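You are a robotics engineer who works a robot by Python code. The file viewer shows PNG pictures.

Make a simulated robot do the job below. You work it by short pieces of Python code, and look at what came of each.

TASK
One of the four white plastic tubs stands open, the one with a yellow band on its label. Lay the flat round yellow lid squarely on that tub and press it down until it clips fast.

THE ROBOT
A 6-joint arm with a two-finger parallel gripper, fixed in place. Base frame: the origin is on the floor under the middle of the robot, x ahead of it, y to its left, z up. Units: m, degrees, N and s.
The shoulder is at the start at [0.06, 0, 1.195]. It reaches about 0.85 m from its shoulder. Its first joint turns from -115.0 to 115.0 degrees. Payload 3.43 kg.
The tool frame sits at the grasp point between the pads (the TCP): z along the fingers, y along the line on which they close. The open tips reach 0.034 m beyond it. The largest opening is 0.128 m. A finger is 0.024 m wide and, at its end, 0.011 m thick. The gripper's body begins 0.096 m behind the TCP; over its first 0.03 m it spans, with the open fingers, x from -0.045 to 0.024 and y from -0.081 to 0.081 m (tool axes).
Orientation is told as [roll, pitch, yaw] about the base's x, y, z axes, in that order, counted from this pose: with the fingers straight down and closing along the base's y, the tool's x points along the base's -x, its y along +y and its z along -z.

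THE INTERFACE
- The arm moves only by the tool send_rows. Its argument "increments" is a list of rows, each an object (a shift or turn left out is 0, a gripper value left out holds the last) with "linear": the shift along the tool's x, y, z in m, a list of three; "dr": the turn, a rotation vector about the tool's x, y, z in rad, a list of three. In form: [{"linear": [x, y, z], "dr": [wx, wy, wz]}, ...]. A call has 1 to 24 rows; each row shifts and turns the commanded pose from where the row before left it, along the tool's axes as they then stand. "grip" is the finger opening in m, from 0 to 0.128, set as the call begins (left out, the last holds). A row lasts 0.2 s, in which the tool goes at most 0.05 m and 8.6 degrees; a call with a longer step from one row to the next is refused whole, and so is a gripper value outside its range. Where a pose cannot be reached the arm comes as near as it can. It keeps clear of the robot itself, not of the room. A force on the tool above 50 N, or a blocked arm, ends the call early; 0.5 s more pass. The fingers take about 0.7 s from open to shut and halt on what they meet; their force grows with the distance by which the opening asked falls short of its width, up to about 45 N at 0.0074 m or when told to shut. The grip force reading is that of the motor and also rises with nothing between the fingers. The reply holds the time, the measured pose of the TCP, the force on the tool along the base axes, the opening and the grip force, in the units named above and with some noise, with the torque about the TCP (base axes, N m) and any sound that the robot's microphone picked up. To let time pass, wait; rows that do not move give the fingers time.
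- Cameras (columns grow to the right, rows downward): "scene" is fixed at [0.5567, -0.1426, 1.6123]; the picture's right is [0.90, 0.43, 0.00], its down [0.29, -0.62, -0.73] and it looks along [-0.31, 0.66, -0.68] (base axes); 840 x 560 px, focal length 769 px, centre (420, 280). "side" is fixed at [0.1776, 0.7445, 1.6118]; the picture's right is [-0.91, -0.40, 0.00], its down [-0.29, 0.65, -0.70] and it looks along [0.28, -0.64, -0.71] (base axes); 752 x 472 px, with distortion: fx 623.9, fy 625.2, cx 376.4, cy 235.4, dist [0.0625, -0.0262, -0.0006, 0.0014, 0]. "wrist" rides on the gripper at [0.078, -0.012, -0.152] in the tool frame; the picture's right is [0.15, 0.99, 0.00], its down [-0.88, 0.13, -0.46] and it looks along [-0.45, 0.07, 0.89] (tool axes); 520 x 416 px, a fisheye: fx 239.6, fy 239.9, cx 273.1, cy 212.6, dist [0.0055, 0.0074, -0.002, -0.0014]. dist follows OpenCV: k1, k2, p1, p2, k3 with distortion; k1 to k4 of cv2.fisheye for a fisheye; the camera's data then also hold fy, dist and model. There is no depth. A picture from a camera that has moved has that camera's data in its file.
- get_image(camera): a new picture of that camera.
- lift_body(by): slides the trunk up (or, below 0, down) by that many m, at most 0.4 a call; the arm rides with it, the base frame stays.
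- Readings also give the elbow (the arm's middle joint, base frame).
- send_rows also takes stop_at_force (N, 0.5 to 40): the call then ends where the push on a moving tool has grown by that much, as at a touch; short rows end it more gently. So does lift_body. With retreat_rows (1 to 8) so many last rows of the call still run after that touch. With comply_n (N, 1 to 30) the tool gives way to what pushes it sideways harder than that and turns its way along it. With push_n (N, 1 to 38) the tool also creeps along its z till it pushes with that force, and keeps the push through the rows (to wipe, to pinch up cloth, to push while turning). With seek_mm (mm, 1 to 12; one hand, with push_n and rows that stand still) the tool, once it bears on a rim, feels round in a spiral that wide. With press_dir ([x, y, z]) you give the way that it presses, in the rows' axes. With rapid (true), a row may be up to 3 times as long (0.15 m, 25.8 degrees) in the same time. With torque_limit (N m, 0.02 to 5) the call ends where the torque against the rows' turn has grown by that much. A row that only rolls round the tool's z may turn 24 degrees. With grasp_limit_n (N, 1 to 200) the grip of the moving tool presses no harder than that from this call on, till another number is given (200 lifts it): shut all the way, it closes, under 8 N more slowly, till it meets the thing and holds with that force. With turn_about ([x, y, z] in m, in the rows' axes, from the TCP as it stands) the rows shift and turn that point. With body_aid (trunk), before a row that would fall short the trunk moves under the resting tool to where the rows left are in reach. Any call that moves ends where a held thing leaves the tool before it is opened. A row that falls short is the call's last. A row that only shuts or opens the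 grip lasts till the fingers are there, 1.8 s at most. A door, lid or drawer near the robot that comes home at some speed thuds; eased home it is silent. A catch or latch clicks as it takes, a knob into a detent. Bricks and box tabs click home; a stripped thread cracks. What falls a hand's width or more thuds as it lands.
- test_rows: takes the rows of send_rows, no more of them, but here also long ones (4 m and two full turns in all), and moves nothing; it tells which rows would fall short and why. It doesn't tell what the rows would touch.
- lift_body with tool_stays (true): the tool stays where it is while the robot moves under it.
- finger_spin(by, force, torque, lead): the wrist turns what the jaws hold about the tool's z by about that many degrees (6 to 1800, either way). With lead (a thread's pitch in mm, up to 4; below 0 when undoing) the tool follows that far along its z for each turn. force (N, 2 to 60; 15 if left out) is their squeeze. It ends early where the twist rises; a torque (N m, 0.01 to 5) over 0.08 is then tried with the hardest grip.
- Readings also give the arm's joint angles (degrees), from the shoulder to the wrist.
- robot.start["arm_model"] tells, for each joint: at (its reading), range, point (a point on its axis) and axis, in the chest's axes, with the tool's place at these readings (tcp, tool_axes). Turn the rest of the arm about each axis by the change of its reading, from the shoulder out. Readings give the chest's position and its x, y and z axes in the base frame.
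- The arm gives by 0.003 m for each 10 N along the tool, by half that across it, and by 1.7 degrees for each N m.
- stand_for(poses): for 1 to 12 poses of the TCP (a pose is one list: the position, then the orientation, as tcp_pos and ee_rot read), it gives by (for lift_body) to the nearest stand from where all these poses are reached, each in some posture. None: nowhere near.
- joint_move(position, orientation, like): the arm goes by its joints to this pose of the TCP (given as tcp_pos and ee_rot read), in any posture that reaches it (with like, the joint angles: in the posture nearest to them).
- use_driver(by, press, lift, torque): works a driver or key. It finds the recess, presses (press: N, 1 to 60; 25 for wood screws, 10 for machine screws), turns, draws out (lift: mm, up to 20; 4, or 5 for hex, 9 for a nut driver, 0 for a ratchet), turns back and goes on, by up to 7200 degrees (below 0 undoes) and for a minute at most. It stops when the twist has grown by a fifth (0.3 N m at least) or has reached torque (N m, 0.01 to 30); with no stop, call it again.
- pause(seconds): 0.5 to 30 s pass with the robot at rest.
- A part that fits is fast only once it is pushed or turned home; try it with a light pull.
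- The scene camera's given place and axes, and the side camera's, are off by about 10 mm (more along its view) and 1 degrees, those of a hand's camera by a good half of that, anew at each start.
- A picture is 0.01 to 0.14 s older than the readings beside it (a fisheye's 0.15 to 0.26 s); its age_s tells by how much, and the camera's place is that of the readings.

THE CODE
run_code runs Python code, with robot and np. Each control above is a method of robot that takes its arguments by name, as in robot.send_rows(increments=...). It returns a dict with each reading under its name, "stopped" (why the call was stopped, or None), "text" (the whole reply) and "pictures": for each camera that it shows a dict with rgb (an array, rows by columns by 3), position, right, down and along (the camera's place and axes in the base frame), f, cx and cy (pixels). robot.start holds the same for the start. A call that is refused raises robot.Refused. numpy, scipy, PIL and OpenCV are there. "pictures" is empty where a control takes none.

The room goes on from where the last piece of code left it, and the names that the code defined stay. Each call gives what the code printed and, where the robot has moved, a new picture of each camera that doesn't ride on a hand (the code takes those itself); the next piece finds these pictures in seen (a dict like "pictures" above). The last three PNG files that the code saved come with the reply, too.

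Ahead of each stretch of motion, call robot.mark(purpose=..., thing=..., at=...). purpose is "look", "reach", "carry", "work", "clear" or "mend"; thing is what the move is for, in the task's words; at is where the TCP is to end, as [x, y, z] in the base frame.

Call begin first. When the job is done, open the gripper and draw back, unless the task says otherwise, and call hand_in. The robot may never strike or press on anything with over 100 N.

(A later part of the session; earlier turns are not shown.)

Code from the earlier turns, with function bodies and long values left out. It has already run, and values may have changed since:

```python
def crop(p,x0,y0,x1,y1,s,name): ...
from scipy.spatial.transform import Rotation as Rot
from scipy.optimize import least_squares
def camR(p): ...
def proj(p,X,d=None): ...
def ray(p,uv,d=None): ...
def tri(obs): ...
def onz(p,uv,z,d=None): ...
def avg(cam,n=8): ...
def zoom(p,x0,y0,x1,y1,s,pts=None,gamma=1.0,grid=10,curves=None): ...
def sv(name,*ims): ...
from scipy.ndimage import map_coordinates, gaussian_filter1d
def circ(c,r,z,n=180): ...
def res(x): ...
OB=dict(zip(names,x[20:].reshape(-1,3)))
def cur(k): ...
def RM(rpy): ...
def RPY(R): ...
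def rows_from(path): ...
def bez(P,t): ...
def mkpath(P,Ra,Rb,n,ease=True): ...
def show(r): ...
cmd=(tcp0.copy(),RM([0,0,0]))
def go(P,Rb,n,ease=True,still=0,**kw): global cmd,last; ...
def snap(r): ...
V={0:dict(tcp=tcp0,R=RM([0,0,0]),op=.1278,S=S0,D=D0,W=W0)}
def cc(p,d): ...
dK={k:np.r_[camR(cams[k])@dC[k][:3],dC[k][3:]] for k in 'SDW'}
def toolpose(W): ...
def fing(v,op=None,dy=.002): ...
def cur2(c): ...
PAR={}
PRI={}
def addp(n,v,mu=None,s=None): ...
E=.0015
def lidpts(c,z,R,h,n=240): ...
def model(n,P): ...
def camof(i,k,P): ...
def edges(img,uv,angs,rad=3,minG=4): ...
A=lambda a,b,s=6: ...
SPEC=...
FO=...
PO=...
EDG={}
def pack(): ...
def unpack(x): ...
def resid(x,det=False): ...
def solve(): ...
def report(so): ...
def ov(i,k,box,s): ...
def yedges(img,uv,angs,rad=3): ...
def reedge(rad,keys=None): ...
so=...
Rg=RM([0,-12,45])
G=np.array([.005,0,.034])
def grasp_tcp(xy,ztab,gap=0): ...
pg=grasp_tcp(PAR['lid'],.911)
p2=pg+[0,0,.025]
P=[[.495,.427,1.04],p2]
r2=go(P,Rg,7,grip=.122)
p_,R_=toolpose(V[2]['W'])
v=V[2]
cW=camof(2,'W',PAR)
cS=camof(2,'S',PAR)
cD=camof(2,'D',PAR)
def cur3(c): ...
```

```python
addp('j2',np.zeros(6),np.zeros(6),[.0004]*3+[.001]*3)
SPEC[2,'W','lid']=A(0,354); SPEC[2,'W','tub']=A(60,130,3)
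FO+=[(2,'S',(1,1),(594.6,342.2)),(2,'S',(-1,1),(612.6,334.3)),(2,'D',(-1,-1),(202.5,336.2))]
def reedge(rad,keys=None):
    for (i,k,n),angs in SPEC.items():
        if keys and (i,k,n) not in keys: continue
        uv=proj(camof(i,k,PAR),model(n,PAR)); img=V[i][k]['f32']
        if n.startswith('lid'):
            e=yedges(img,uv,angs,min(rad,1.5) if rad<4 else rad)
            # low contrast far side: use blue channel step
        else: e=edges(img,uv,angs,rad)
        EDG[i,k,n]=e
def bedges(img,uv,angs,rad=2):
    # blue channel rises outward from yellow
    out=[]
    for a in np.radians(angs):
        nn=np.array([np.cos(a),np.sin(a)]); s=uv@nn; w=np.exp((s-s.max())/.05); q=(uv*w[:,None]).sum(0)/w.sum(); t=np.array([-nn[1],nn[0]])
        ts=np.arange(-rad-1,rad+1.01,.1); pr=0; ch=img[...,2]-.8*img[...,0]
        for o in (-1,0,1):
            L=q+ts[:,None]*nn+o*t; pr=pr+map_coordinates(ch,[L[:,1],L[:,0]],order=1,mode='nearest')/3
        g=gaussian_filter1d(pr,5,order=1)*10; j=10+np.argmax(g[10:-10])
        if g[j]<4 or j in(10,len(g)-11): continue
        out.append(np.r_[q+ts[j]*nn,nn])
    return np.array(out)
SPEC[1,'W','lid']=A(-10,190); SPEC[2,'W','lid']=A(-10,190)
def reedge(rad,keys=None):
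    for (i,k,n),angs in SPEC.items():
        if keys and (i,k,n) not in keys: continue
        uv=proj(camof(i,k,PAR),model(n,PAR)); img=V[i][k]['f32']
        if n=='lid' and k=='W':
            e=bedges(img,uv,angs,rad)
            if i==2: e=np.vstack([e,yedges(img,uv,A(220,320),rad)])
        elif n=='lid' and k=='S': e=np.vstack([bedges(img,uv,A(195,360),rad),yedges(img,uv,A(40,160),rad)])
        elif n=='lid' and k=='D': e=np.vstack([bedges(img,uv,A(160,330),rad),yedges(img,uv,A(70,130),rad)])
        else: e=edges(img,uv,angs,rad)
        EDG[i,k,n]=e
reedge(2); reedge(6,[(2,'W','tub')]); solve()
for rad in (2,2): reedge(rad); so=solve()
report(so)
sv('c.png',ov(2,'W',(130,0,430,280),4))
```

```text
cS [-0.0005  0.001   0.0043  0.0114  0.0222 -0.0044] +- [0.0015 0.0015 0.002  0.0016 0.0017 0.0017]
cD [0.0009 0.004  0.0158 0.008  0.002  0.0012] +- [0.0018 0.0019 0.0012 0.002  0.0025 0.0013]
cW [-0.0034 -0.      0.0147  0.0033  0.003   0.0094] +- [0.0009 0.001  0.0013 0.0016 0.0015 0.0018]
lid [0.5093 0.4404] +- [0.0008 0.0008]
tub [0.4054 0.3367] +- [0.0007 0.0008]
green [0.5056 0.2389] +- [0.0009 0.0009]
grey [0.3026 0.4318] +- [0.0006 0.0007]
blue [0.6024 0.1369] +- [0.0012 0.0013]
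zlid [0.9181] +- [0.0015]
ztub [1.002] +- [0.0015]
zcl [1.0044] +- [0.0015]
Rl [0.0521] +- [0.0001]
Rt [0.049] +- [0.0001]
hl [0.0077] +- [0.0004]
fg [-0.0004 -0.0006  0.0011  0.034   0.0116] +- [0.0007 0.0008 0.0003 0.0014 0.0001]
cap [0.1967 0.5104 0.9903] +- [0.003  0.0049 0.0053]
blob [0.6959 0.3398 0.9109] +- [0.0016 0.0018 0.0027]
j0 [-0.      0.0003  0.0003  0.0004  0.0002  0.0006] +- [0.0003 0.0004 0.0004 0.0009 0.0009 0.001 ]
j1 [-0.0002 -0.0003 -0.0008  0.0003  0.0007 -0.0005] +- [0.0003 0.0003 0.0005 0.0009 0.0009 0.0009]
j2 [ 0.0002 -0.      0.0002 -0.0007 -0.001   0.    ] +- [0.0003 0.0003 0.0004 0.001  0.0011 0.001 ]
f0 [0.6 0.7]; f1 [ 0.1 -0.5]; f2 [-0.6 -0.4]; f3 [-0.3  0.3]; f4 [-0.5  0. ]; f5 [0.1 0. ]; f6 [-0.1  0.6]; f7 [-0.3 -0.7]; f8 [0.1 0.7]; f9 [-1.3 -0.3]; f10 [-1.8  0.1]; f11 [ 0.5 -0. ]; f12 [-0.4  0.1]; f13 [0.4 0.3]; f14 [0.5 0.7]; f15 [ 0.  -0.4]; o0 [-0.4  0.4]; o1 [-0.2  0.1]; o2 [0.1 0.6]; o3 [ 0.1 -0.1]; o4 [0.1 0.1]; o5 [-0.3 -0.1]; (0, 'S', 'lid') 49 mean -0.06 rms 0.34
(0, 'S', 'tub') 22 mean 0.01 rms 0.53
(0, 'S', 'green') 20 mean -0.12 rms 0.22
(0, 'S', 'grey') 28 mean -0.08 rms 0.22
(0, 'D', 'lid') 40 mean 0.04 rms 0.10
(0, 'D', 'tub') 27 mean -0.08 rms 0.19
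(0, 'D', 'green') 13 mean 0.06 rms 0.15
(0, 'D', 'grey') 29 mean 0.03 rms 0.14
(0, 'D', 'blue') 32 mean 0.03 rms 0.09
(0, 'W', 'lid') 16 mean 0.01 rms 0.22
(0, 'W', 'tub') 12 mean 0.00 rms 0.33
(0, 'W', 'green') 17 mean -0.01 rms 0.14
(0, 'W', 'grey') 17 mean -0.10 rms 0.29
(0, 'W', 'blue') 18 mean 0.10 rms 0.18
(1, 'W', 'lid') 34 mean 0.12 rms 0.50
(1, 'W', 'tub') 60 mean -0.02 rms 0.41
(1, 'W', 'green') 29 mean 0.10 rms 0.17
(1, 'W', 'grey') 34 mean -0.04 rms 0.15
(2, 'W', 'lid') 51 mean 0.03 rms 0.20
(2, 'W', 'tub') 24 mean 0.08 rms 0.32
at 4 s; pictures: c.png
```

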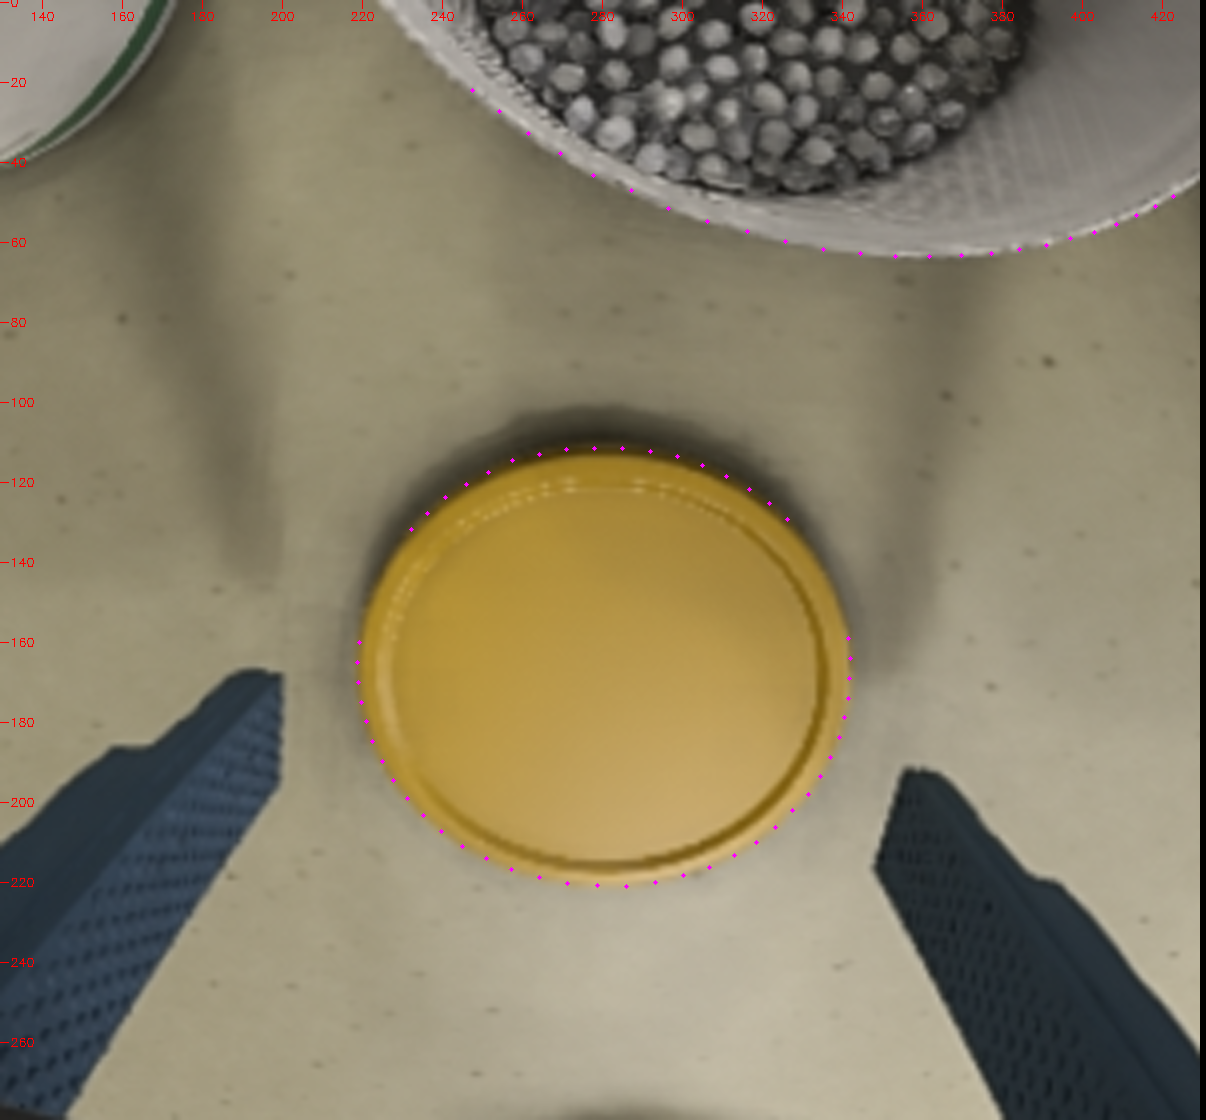

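```python
def wrows(ds,R): return [{'linear':[float(a) for a in R.T@np.array(d)]} for d in ds]
pn,Rn=toolpose(V[2]['W'])
pg=grasp_tcp(PAR['lid'],.9104)+Rg@[0,.0006,0]; dl=pg-pn; print(pg,dl)
ds=[[dl[0]/4,dl[1]/4,-.005]]*4+[[0,0,-.0015]]+[[0,0,-.001]]*7+[[0,0,.0007]]
robot.mark(purpose='reach',thing='the flat round yellow lid',at=[float(a) for a in pg])
r3=robot.send_rows(increments=wrows(ds,Rg),stop_at_force=2.5,retreat_rows=1); show(r3)
V[3]=snap(r3); v=V[3]; p_,R_=toolpose(v['W']); print(p_,RPY(R_))
cW=camof(3,'W',PAR); cS=camof(3,'S',PAR); cD=camof(3,'D',PAR)
print('tips',fing(v))
sv('a.png',zoom(v['S'],550,320,700,470,6,None,.7),zoom(v['D'],165,310,315,460,6,None,.7))
sv('c.png',zoom(v['W'],160,80,400,280,5,proj(cW,fing(v)),curves=cur3(cW),grid=20))
```

```text
[0.5073 0.4393 0.9462] [-0.002   0.0001 -0.0244]
{'stopped': None, 'clock': 7.3, 'tcp_pos': [0.5053, 0.4379, 0.9444], 'ee_rot': [0.0, -12.1, 45.0], 'contact_force': [-0.4, -0.6, -0.4], 'wrist_torque': [0.01, -0.03, 0.01], 'opening': 0.122, 'grasp_force': 0.1}
['joint angles: [-44.5, 64.9, 0.0, 50.4, 0.2, 52.7, -0.6]', 'elbow: [0.2638, 0.1976, 1.2882]', "joints allow a turn about the tool's z of: [170.0, -170.0]", 'a touch in row 12; it went on from row 13', 'trunk travel left (down, up): [-0.875, 0.115]', 'chest position: [0.001, -0.0001, 1.1952]']
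[0.5058 0.4396 0.9453] [ -0.1032 -11.9822  45.0554]
tips [[0.5637 0.4083 0.9146]
 [0.5471 0.3917 0.9096]
 [0.4746 0.4974 0.9144]
 [0.458  0.4808 0.9094]]
at 7 s; pictures: scene, side, a.png, c.png
```

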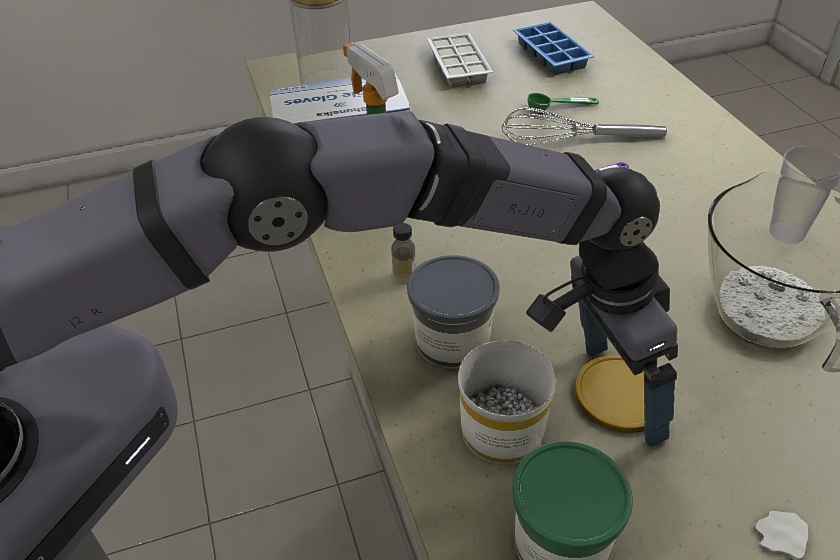

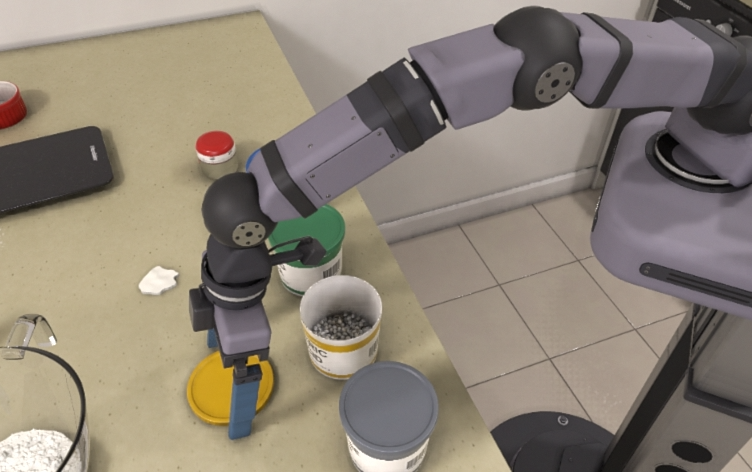

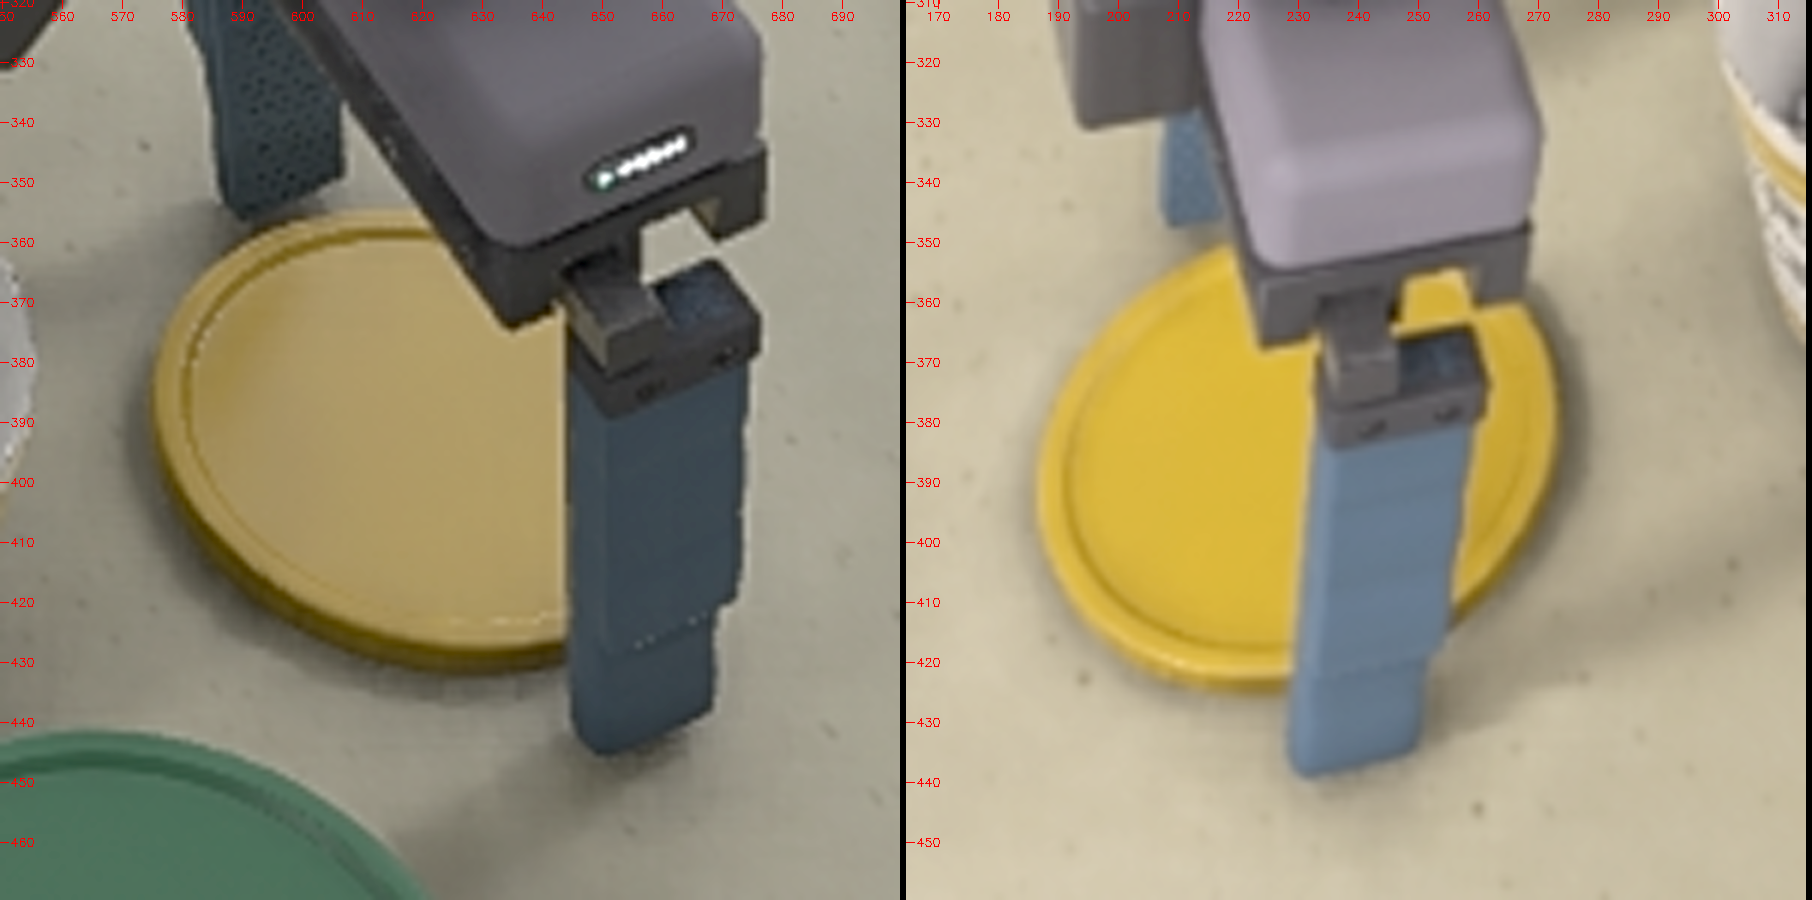

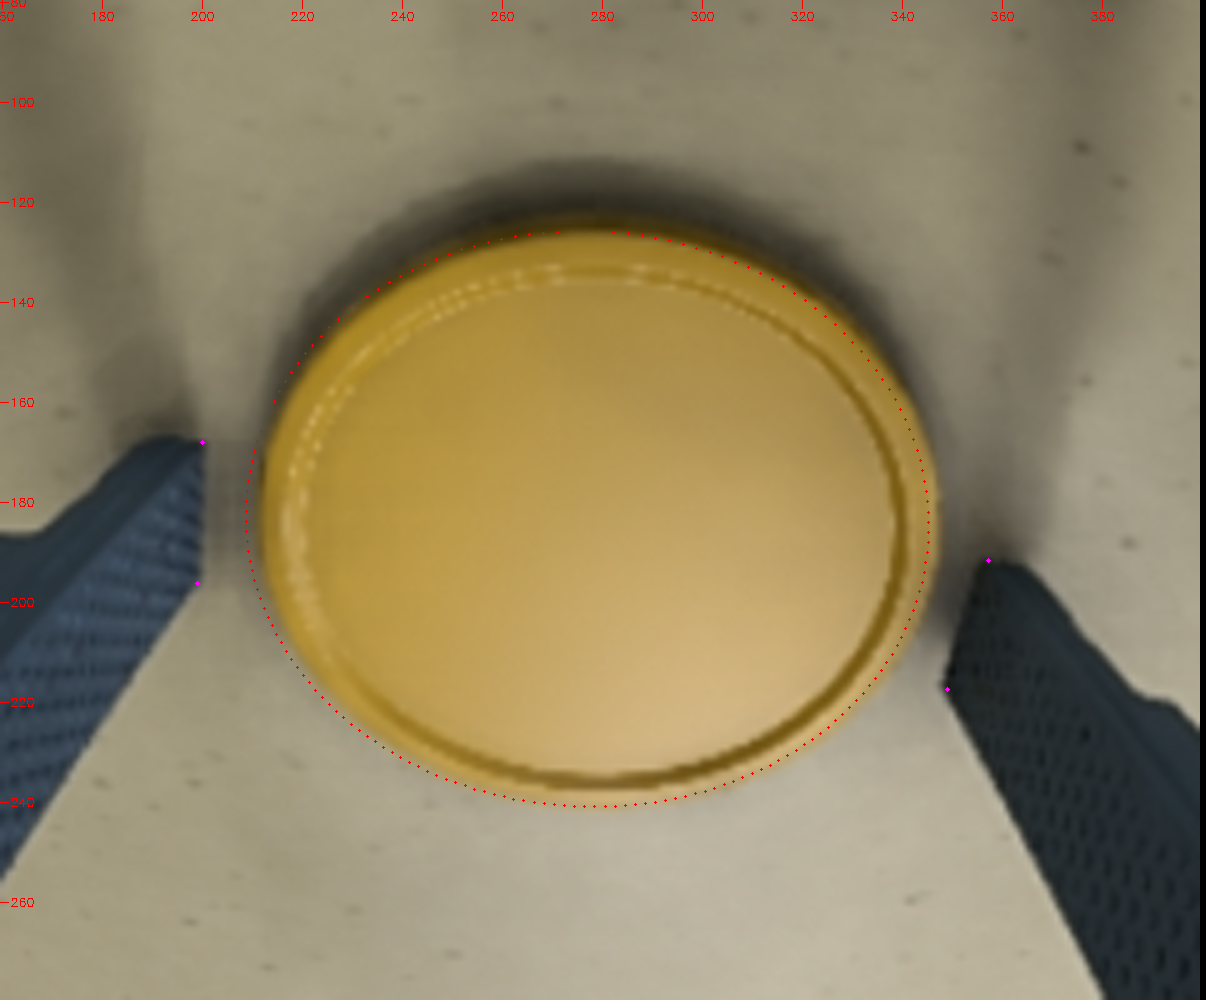

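```python
robot.mark(purpose='reach',thing='the flat round yellow lid',at=[.5058,.4390,.945])
r4=robot.send_rows(increments=[{'linear':[0,0,0]}],grip=0.0,grasp_limit_n=25); show(r4)
V[4]=snap(r4); v=V[4]; p_,R_=toolpose(v['W']); print(p_,RPY(R_))
cW=camof(4,'W',PAR)
sv('a.png',zoom(v['S'],550,320,700,470,6,None,.7),zoom(v['D'],165,310,315,460,6,None,.7))
sv('c.png',zoom(v['W'],160,80,400,280,5,proj(cW,fing(v)),curves=cur3(cW),grid=20))
```

```text
{'stopped': None, 'clock': 8.8, 'tcp_pos': [0.5055, 0.4392, 0.9475], 'ee_rot': [0.0, -12.1, 45.0], 'contact_force': [0.2, 0.9, 0.6], 'wrist_torque': [0.01, 0.01, -0.02], 'opening': 0.1053, 'grasp_force': 22.0}
['mean force: [-0.26, 0.11, 0.17]', 'joint angles: [-44.5, 64.8, 0.0, 50.4, 0.2, 52.8, -0.6]', 'elbow: [0.2594, 0.199, 1.2896]', "joints allow a turn about the tool's z of: [170.0, -170.0]", 'trunk travel left (down, up): [-0.875, 0.115]', 'chest position: [0.001, -0.0001, 1.1952]']
[0.5068 0.4387 0.9475] [ -0.1955 -12.1031  44.977 ]
at 9 s; pictures: scene, side, a.png, c.png
```

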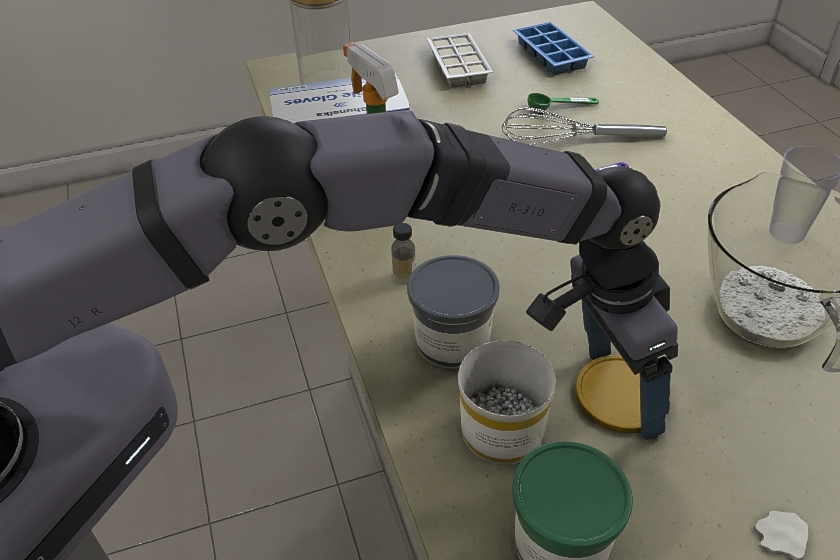

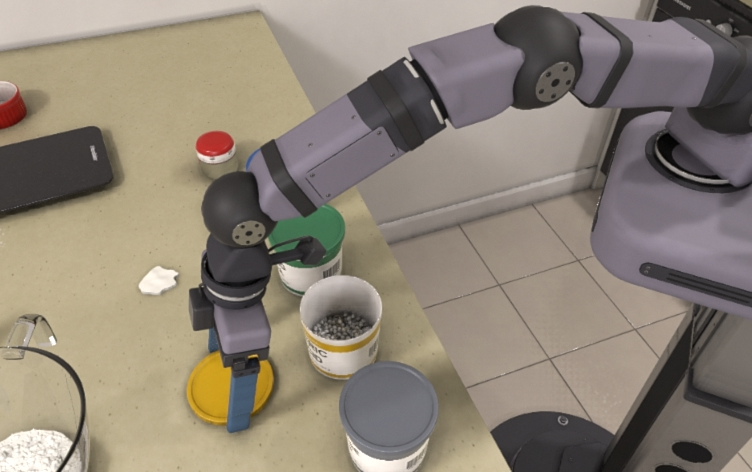

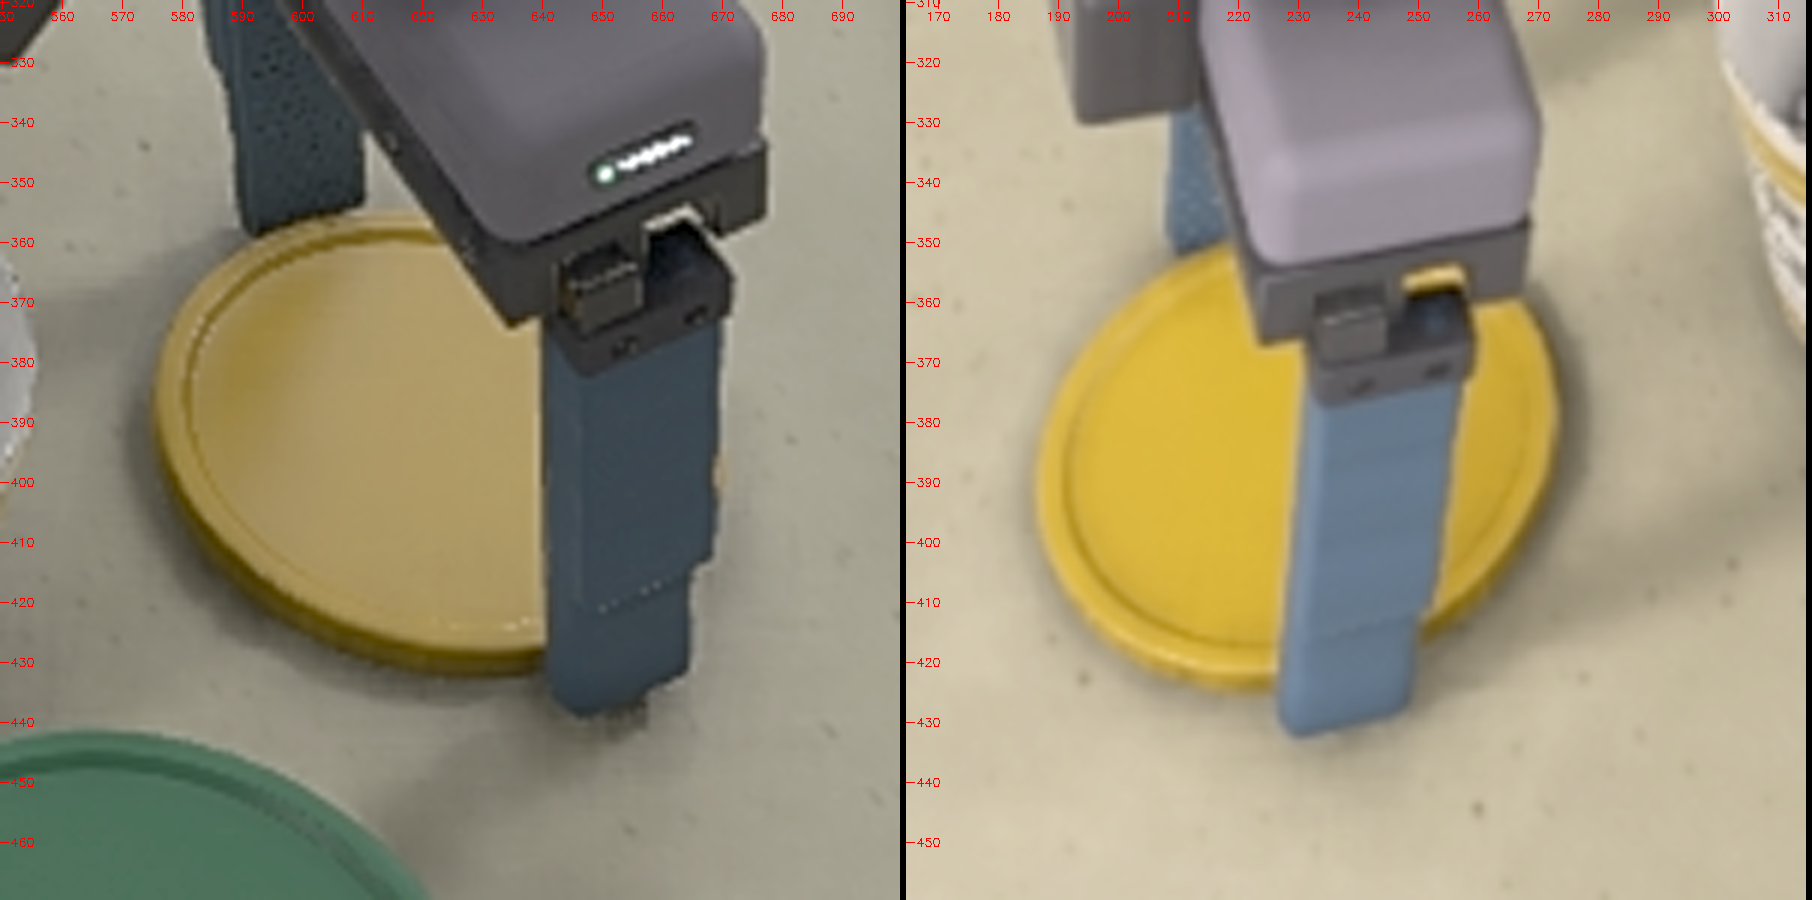

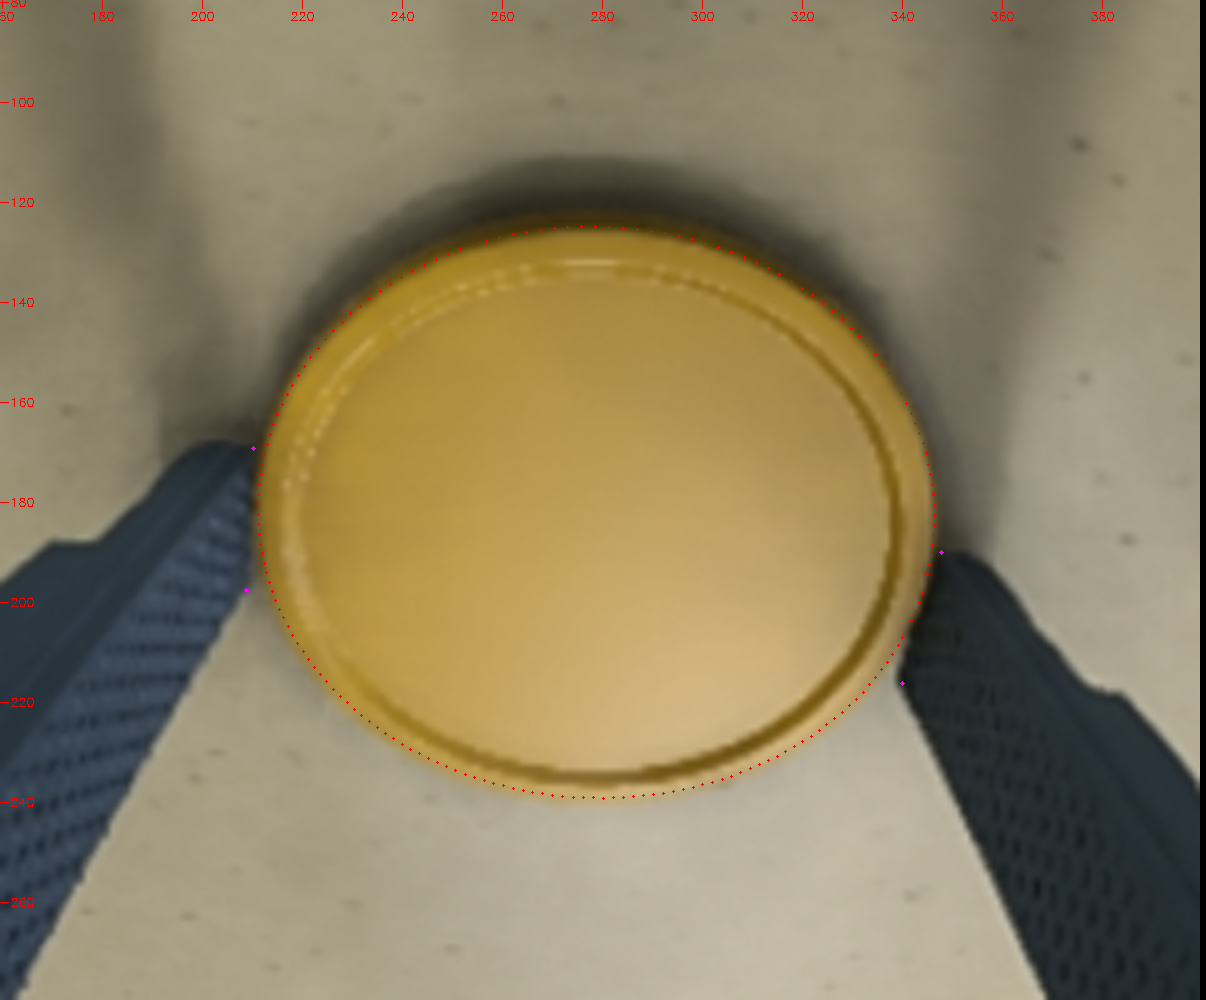

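```python
cmd=(np.array([.5060,.4390,.9465]),Rg)
off=np.array([.0033,.0014,-.0284])
p5=np.array([.4021,.3353,1.053])
P=[[.507,.440,1.03],[.500,.433,1.115],[.415,.348,1.09],p5]
path=mkpath([cmd[0]]+P,Rg,Rg,12)
for p,R in path:
    c=p+off; print(p,'gap xy %.3f  above rim %.3f'%(np.linalg.norm(c[:2]-PAR['tub'])-.101,c[2]-.008-1.002))
print(robot.test_rows(increments=rows_from(path))['text'])
robot.mark(purpose='carry',thing='the flat round yellow lid',at=[.4021,.3353,1.035])
r5=go(P,Rg,12)
V[5]=snap(r5); v=V[5]; p_,R_=toolpose(v['W']); print(p_,RPY(R_))
cW=camof(5,'W',PAR); cS=camof(5,'S',PAR); cD=camof(5,'D',PAR)
def cur4(c,lc): return [proj(c,circ(lc,PAR['Rl'][0],lc[2]-.001)),proj(c,circ(PAR['tub'],PAR['Rt'][0],PAR['ztub'][0]))]
lc=p5+off
sv('a.png',zoom(v['S'],440,300,580,470,6,None,.8,curves=cur4(cS,lc)),zoom(v['D'],275,240,405,390,6,None,1,curves=cur4(cD,lc)))
sv('c.png',zoom(v['W'],160,80,400,280,5,None,curves=cur4(cW,lc),grid=20))
```

```text
[0.506  0.439  0.9465] gap xy 0.046  above rim -0.092
[0.506  0.439  0.9637] gap xy 0.046  above rim -0.075
[0.5053 0.4383 0.9861] gap xy 0.045  above rim -0.052
[0.5029 0.4359 1.0113] gap xy 0.041  above rim -0.027
[0.4974 0.4304 1.0363] gap xy 0.034  above rim -0.002
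[0.488  0.421  1.0577] gap xy 0.020  above rim 0.019
[0.4748 0.4078 1.0731] gap xy 0.002  above rim 0.035
[0.4586 0.3916 1.0811] gap xy -0.021  above rim 0.043
[0.4414 0.3745 1.0819] gap xy -0.045  above rim 0.044
[0.4258 0.3589 1.0772] gap xy -0.068  above rim 0.039
[0.4136 0.3467 1.0691] gap xy -0.085  above rim 0.031
[0.4058 0.339  1.0604] gap xy -0.096  above rim 0.022
[0.4021 0.3353 1.053 ] gap xy -0.101  above rim 0.015
every row is in reach
{'stopped': None, 'clock': 11.6, 'tcp_pos': [0.4042, 0.3344, 1.0546], 'ee_rot': [0.0, -12.1, 45.0], 'contact_force': [-0.2, 0.1, 0.9], 'wrist_torque': [-0.02, -0.02, -0.02], 'opening': 0.1053, 'grasp_force': 21.8}
['joint angles: [-44.2, 25.5, 0.0, 100.1, 0.3, 42.5, -0.9]', 'elbow: [0.1732, 0.1098, 1.4487]', "joints allow a turn about the tool's z of: [170.0, -170.0]", 'trunk travel left (down, up): [-0.875, 0.115]', 'chest position: [0.0011, -0.0001, 1.1952]']
[0.4029 0.3354 1.0555] [ -0.0267 -11.9935  44.937 ]
at 12 s; pictures: scene, side, a.png, c.png
```

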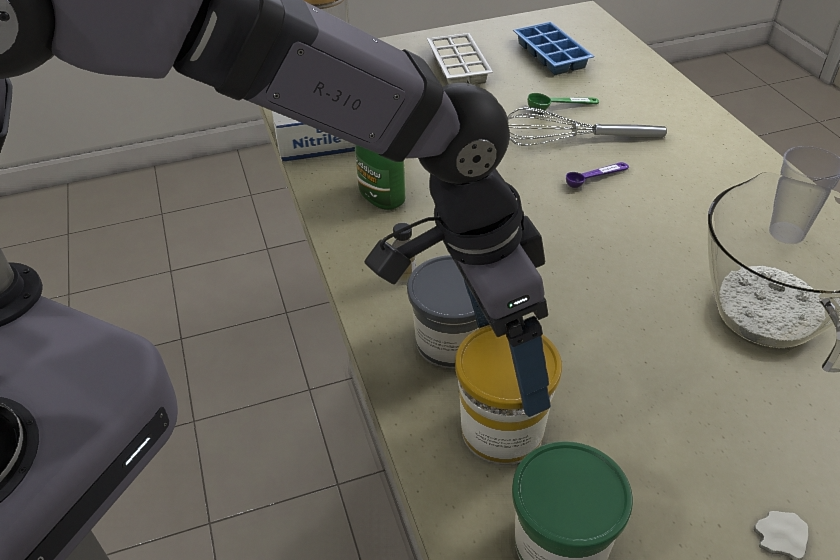

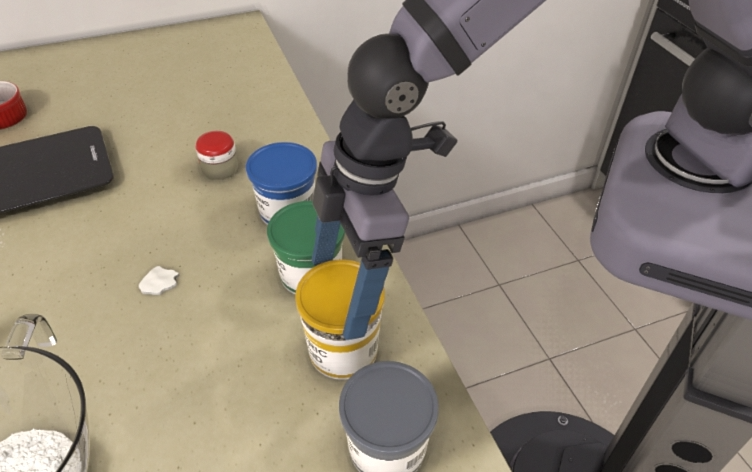

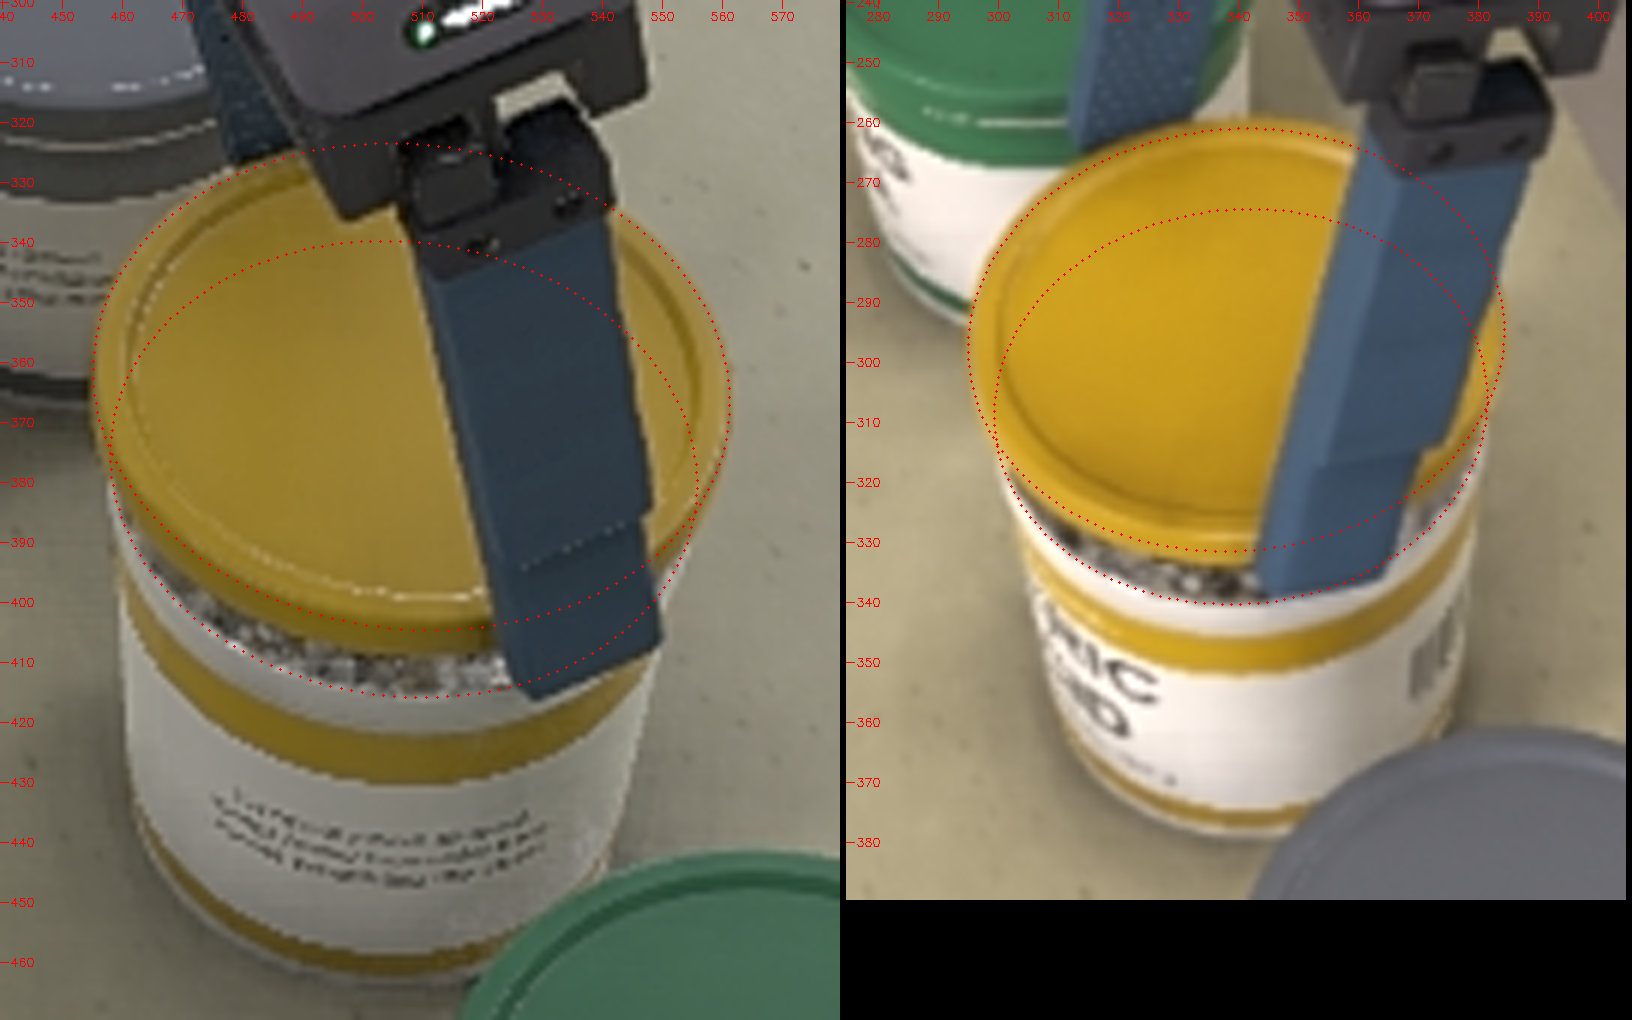

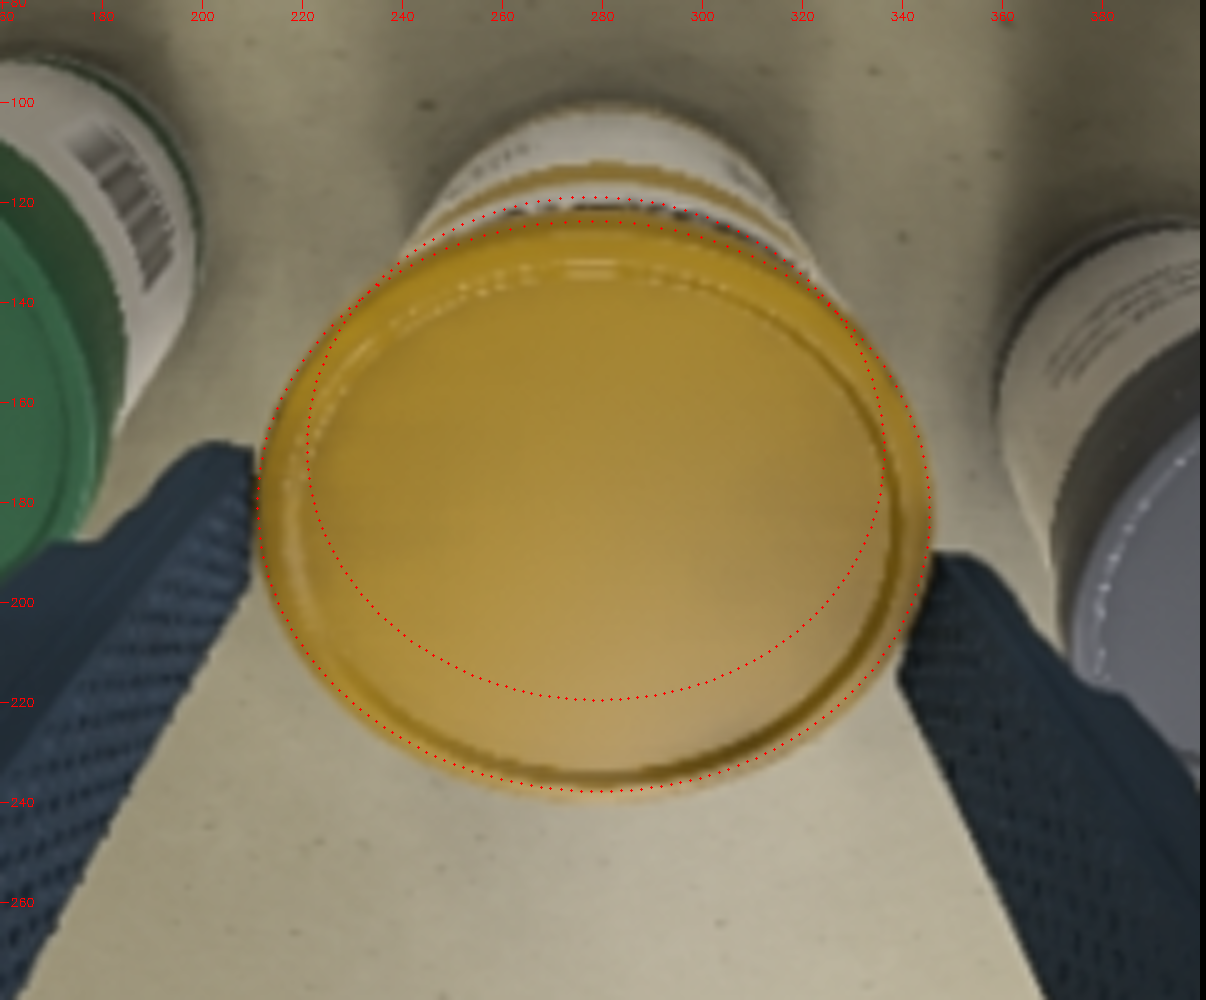

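```python
for i in (0,1,2,3,5): 
    old=PAR.get('j%d'%i,np.zeros(6)); addp('j%d'%i,old,np.zeros(6),[.0009]*3+[.0015]*3)
addp('lid5',np.r_[lc+[0,0,.0015],0,0])
_model=model
def model(n,P):
    if n.startswith('lid') and n!='lid':
        q=P[n]; X=lidpts([0,0],0,P['Rl'][0],P['hl'][0]); return X@Rot.from_rotvec([q[3],q[4],0]).as_matrix().T+q[:3]
    return _model(n,P)
_reedge=reedge
SP2={(5,'S','lid5'):A(70,225,5)+A(325,385,5),(5,'D','lid5'):A(90,230,5)+A(262,285,5)+A(350,372,5),(5,'W','lid5'):A(35,160,5)+A(195,235,5)+A(305,355,5),(3,'W','lid'):A(-10,190)}
SPEC[5,'W','green']=A(20,40,5)
SPEC.pop((5,'W','green'))
def reedge(rad):
    _reedge(rad)
    for (i,k,n),angs in SP2.items():
        EDG[i,k,n]=bedges(V[i][k]['f32'],proj(camof(i,k,PAR),model(n,PAR)),angs,rad+(1 if n=='lid' else 0))
sv('c.png',zoom(V[5]['W'],0,0,520,300,3,curves=[proj(cW,model(n,PAR)[::3]) for n in('green','grey','blue')],grid=20))
SPEC[5,'W','green']=A(150,270,6); SPEC[5,'W','grey']=A(270,380,6)
for rad in (3,2,2): reedge(rad); so=solve()
report(so)
print('lid-tub',PAR['lid5'][:2]-PAR['tub'],'top above closed',PAR['lid5'][2]-PAR['zcl'],'tilt',np.degrees(PAR['lid5'][3:]))
sv('a.png',ov(5,'S',(440,300,580,470),6),ov(5,'D',(275,240,405,390),6)); sv('b.png',ov(5,'W',(0,0,520,300),3))
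```

```text
cS [-0.0012 -0.0001  0.0056  0.0127  0.0217 -0.0055] +- [0.0015 0.0015 0.002  0.0015 0.0017 0.0017]
cD [0.0003 0.0034 0.016  0.0091 0.0007 0.002 ] +- [0.0017 0.0019 0.0012 0.002  0.0025 0.0014]
cW [-0.0034 -0.0005  0.0151  0.003   0.0037  0.0105] +- [0.0009 0.001  0.0014 0.0017 0.0015 0.0019]
lid [0.5087 0.4404] +- [0.0008 0.0008]
tub [0.405  0.3367] +- [0.0007 0.0008]
green [0.5048 0.239 ] +- [0.0009 0.0009]
grey [0.3022 0.4316] +- [0.0006 0.0007]
blue [0.6015 0.1374] +- [0.0013 0.0013]
zlid [0.9178] +- [0.0015]
ztub [1.0016] +- [0.0015]
zcl [1.0042] +- [0.0015]
Rl [0.0521] +- [0.0001]
Rt [0.049] +- [0.0001]
hl [0.0081] +- [0.0004]
fg [-0.0001 -0.0003  0.0009  0.0339  0.0116] +- [0.0007 0.0008 0.0003 0.0014 0.0001]
cap [0.1967 0.51   0.9903] +- [0.003  0.0049 0.0053]
blob [0.6952 0.3399 0.9103] +- [0.0017 0.0018 0.0027]
j0 [ 0.0003  0.0007  0.0008  0.     -0.0002  0.0003] +- [0.0006 0.0006 0.0007 0.0013 0.0013 0.0012]
j1 [ 0.0002 -0.0004 -0.0011  0.0012  0.0002 -0.0019] +- [0.0005 0.0005 0.0005 0.0014 0.0012 0.0014]
j2 [ 0.0006  0.0001  0.     -0.0013 -0.0018  0.    ] +- [0.0005 0.0005 0.0005 0.0015 0.0015 0.0015]
j3 [-0.0012 -0.0001  0.0001 -0.0001  0.0005  0.0001] +- [0.0006 0.0005 0.0006 0.0014 0.0015 0.0015]
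j5 [-0.0003 -0.0003  0.0001  0.0002  0.0011  0.0016] +- [0.0006 0.0005 0.0005 0.0014 0.0013 0.0015]
lid5 [ 0.4054  0.336   1.0266  0.0064 -0.0021] +- [0.0007 0.0008 0.0015 0.0051 0.0064]
f0 [1.  0.7]; f1 [-0.2 -0.4]; f2 [-0.9 -0.4]; f3 [-0.1  0.6]; f4 [-0.5  0.4]; f5 [-0.  -0.2]; f6 [-0.2  0.4]; f7 [-0.1 -0.6]; f8 [0.2 0.9]; f9 [-0.9 -0.4]; f10 [-1.6  0.1]; f11 [ 0.7 -0.1]; f12 [-0.4  0. ]; f13 [0.9 0. ]; f14 [0.9 0.5]; f15 [-0.1 -0.6]; o0 [-0.5  0.4]; o1 [-0.1  0.2]; o2 [0.1 0.6]; o3 [ 0.2 -0.1]; o4 [0.1 0.1]; o5 [-0.3 -0.1]; (0, 'S', 'lid') 49 mean 0.01 rms 0.31
(0, 'S', 'tub') 22 mean -0.01 rms 0.48
(0, 'S', 'green') 20 mean -0.23 rms 0.31
(0, 'S', 'grey') 28 mean -0.15 rms 0.30
(0, 'D', 'lid') 40 mean 0.04 rms 0.09
(0, 'D', 'tub') 27 mean -0.10 rms 0.21
(0, 'D', 'green') 13 mean 0.04 rms 0.10
(0, 'D', 'grey') 29 mean 0.01 rms 0.17
(0, 'D', 'blue') 32 mean 0.03 rms 0.08
(0, 'W', 'lid') 16 mean 0.05 rms 0.21
(0, 'W', 'tub') 12 mean 0.03 rms 0.34
(0, 'W', 'green') 17 mean -0.06 rms 0.12
(0, 'W', 'grey') 17 mean -0.05 rms 0.25
(0, 'W', 'blue') 18 mean 0.07 rms 0.17
(1, 'W', 'lid') 34 mean 0.09 rms 0.50
(1, 'W', 'tub') 60 mean 0.00 rms 0.41
(1, 'W', 'green') 29 mean 0.08 rms 0.19
(1, 'W', 'grey') 34 mean -0.05 rms 0.16
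(2, 'W', 'lid') 51 mean 0.04 rms 0.20
(2, 'W', 'tub') 24 mean 0.07 rms 0.32
(5, 'W', 'green') 21 mean -0.19 rms 0.57
(5, 'W', 'grey') 17 mean -0.37 rms 0.73
(5, 'S', 'lid5') 43 mean -0.05 rms 0.31
(5, 'D', 'lid5') 39 mean 0.05 rms 0.35
(5, 'W', 'lid5') 46 mean 0.15 rms 0.37
(3, 'W', 'lid') 34 mean -0.00 rms 0.11
lid-tub [ 0.0004 -0.0007] top above closed [0.0223] tilt [ 0.3692 -0.1184]
at 12 s; pictures: c.png, a.png, b.png
```

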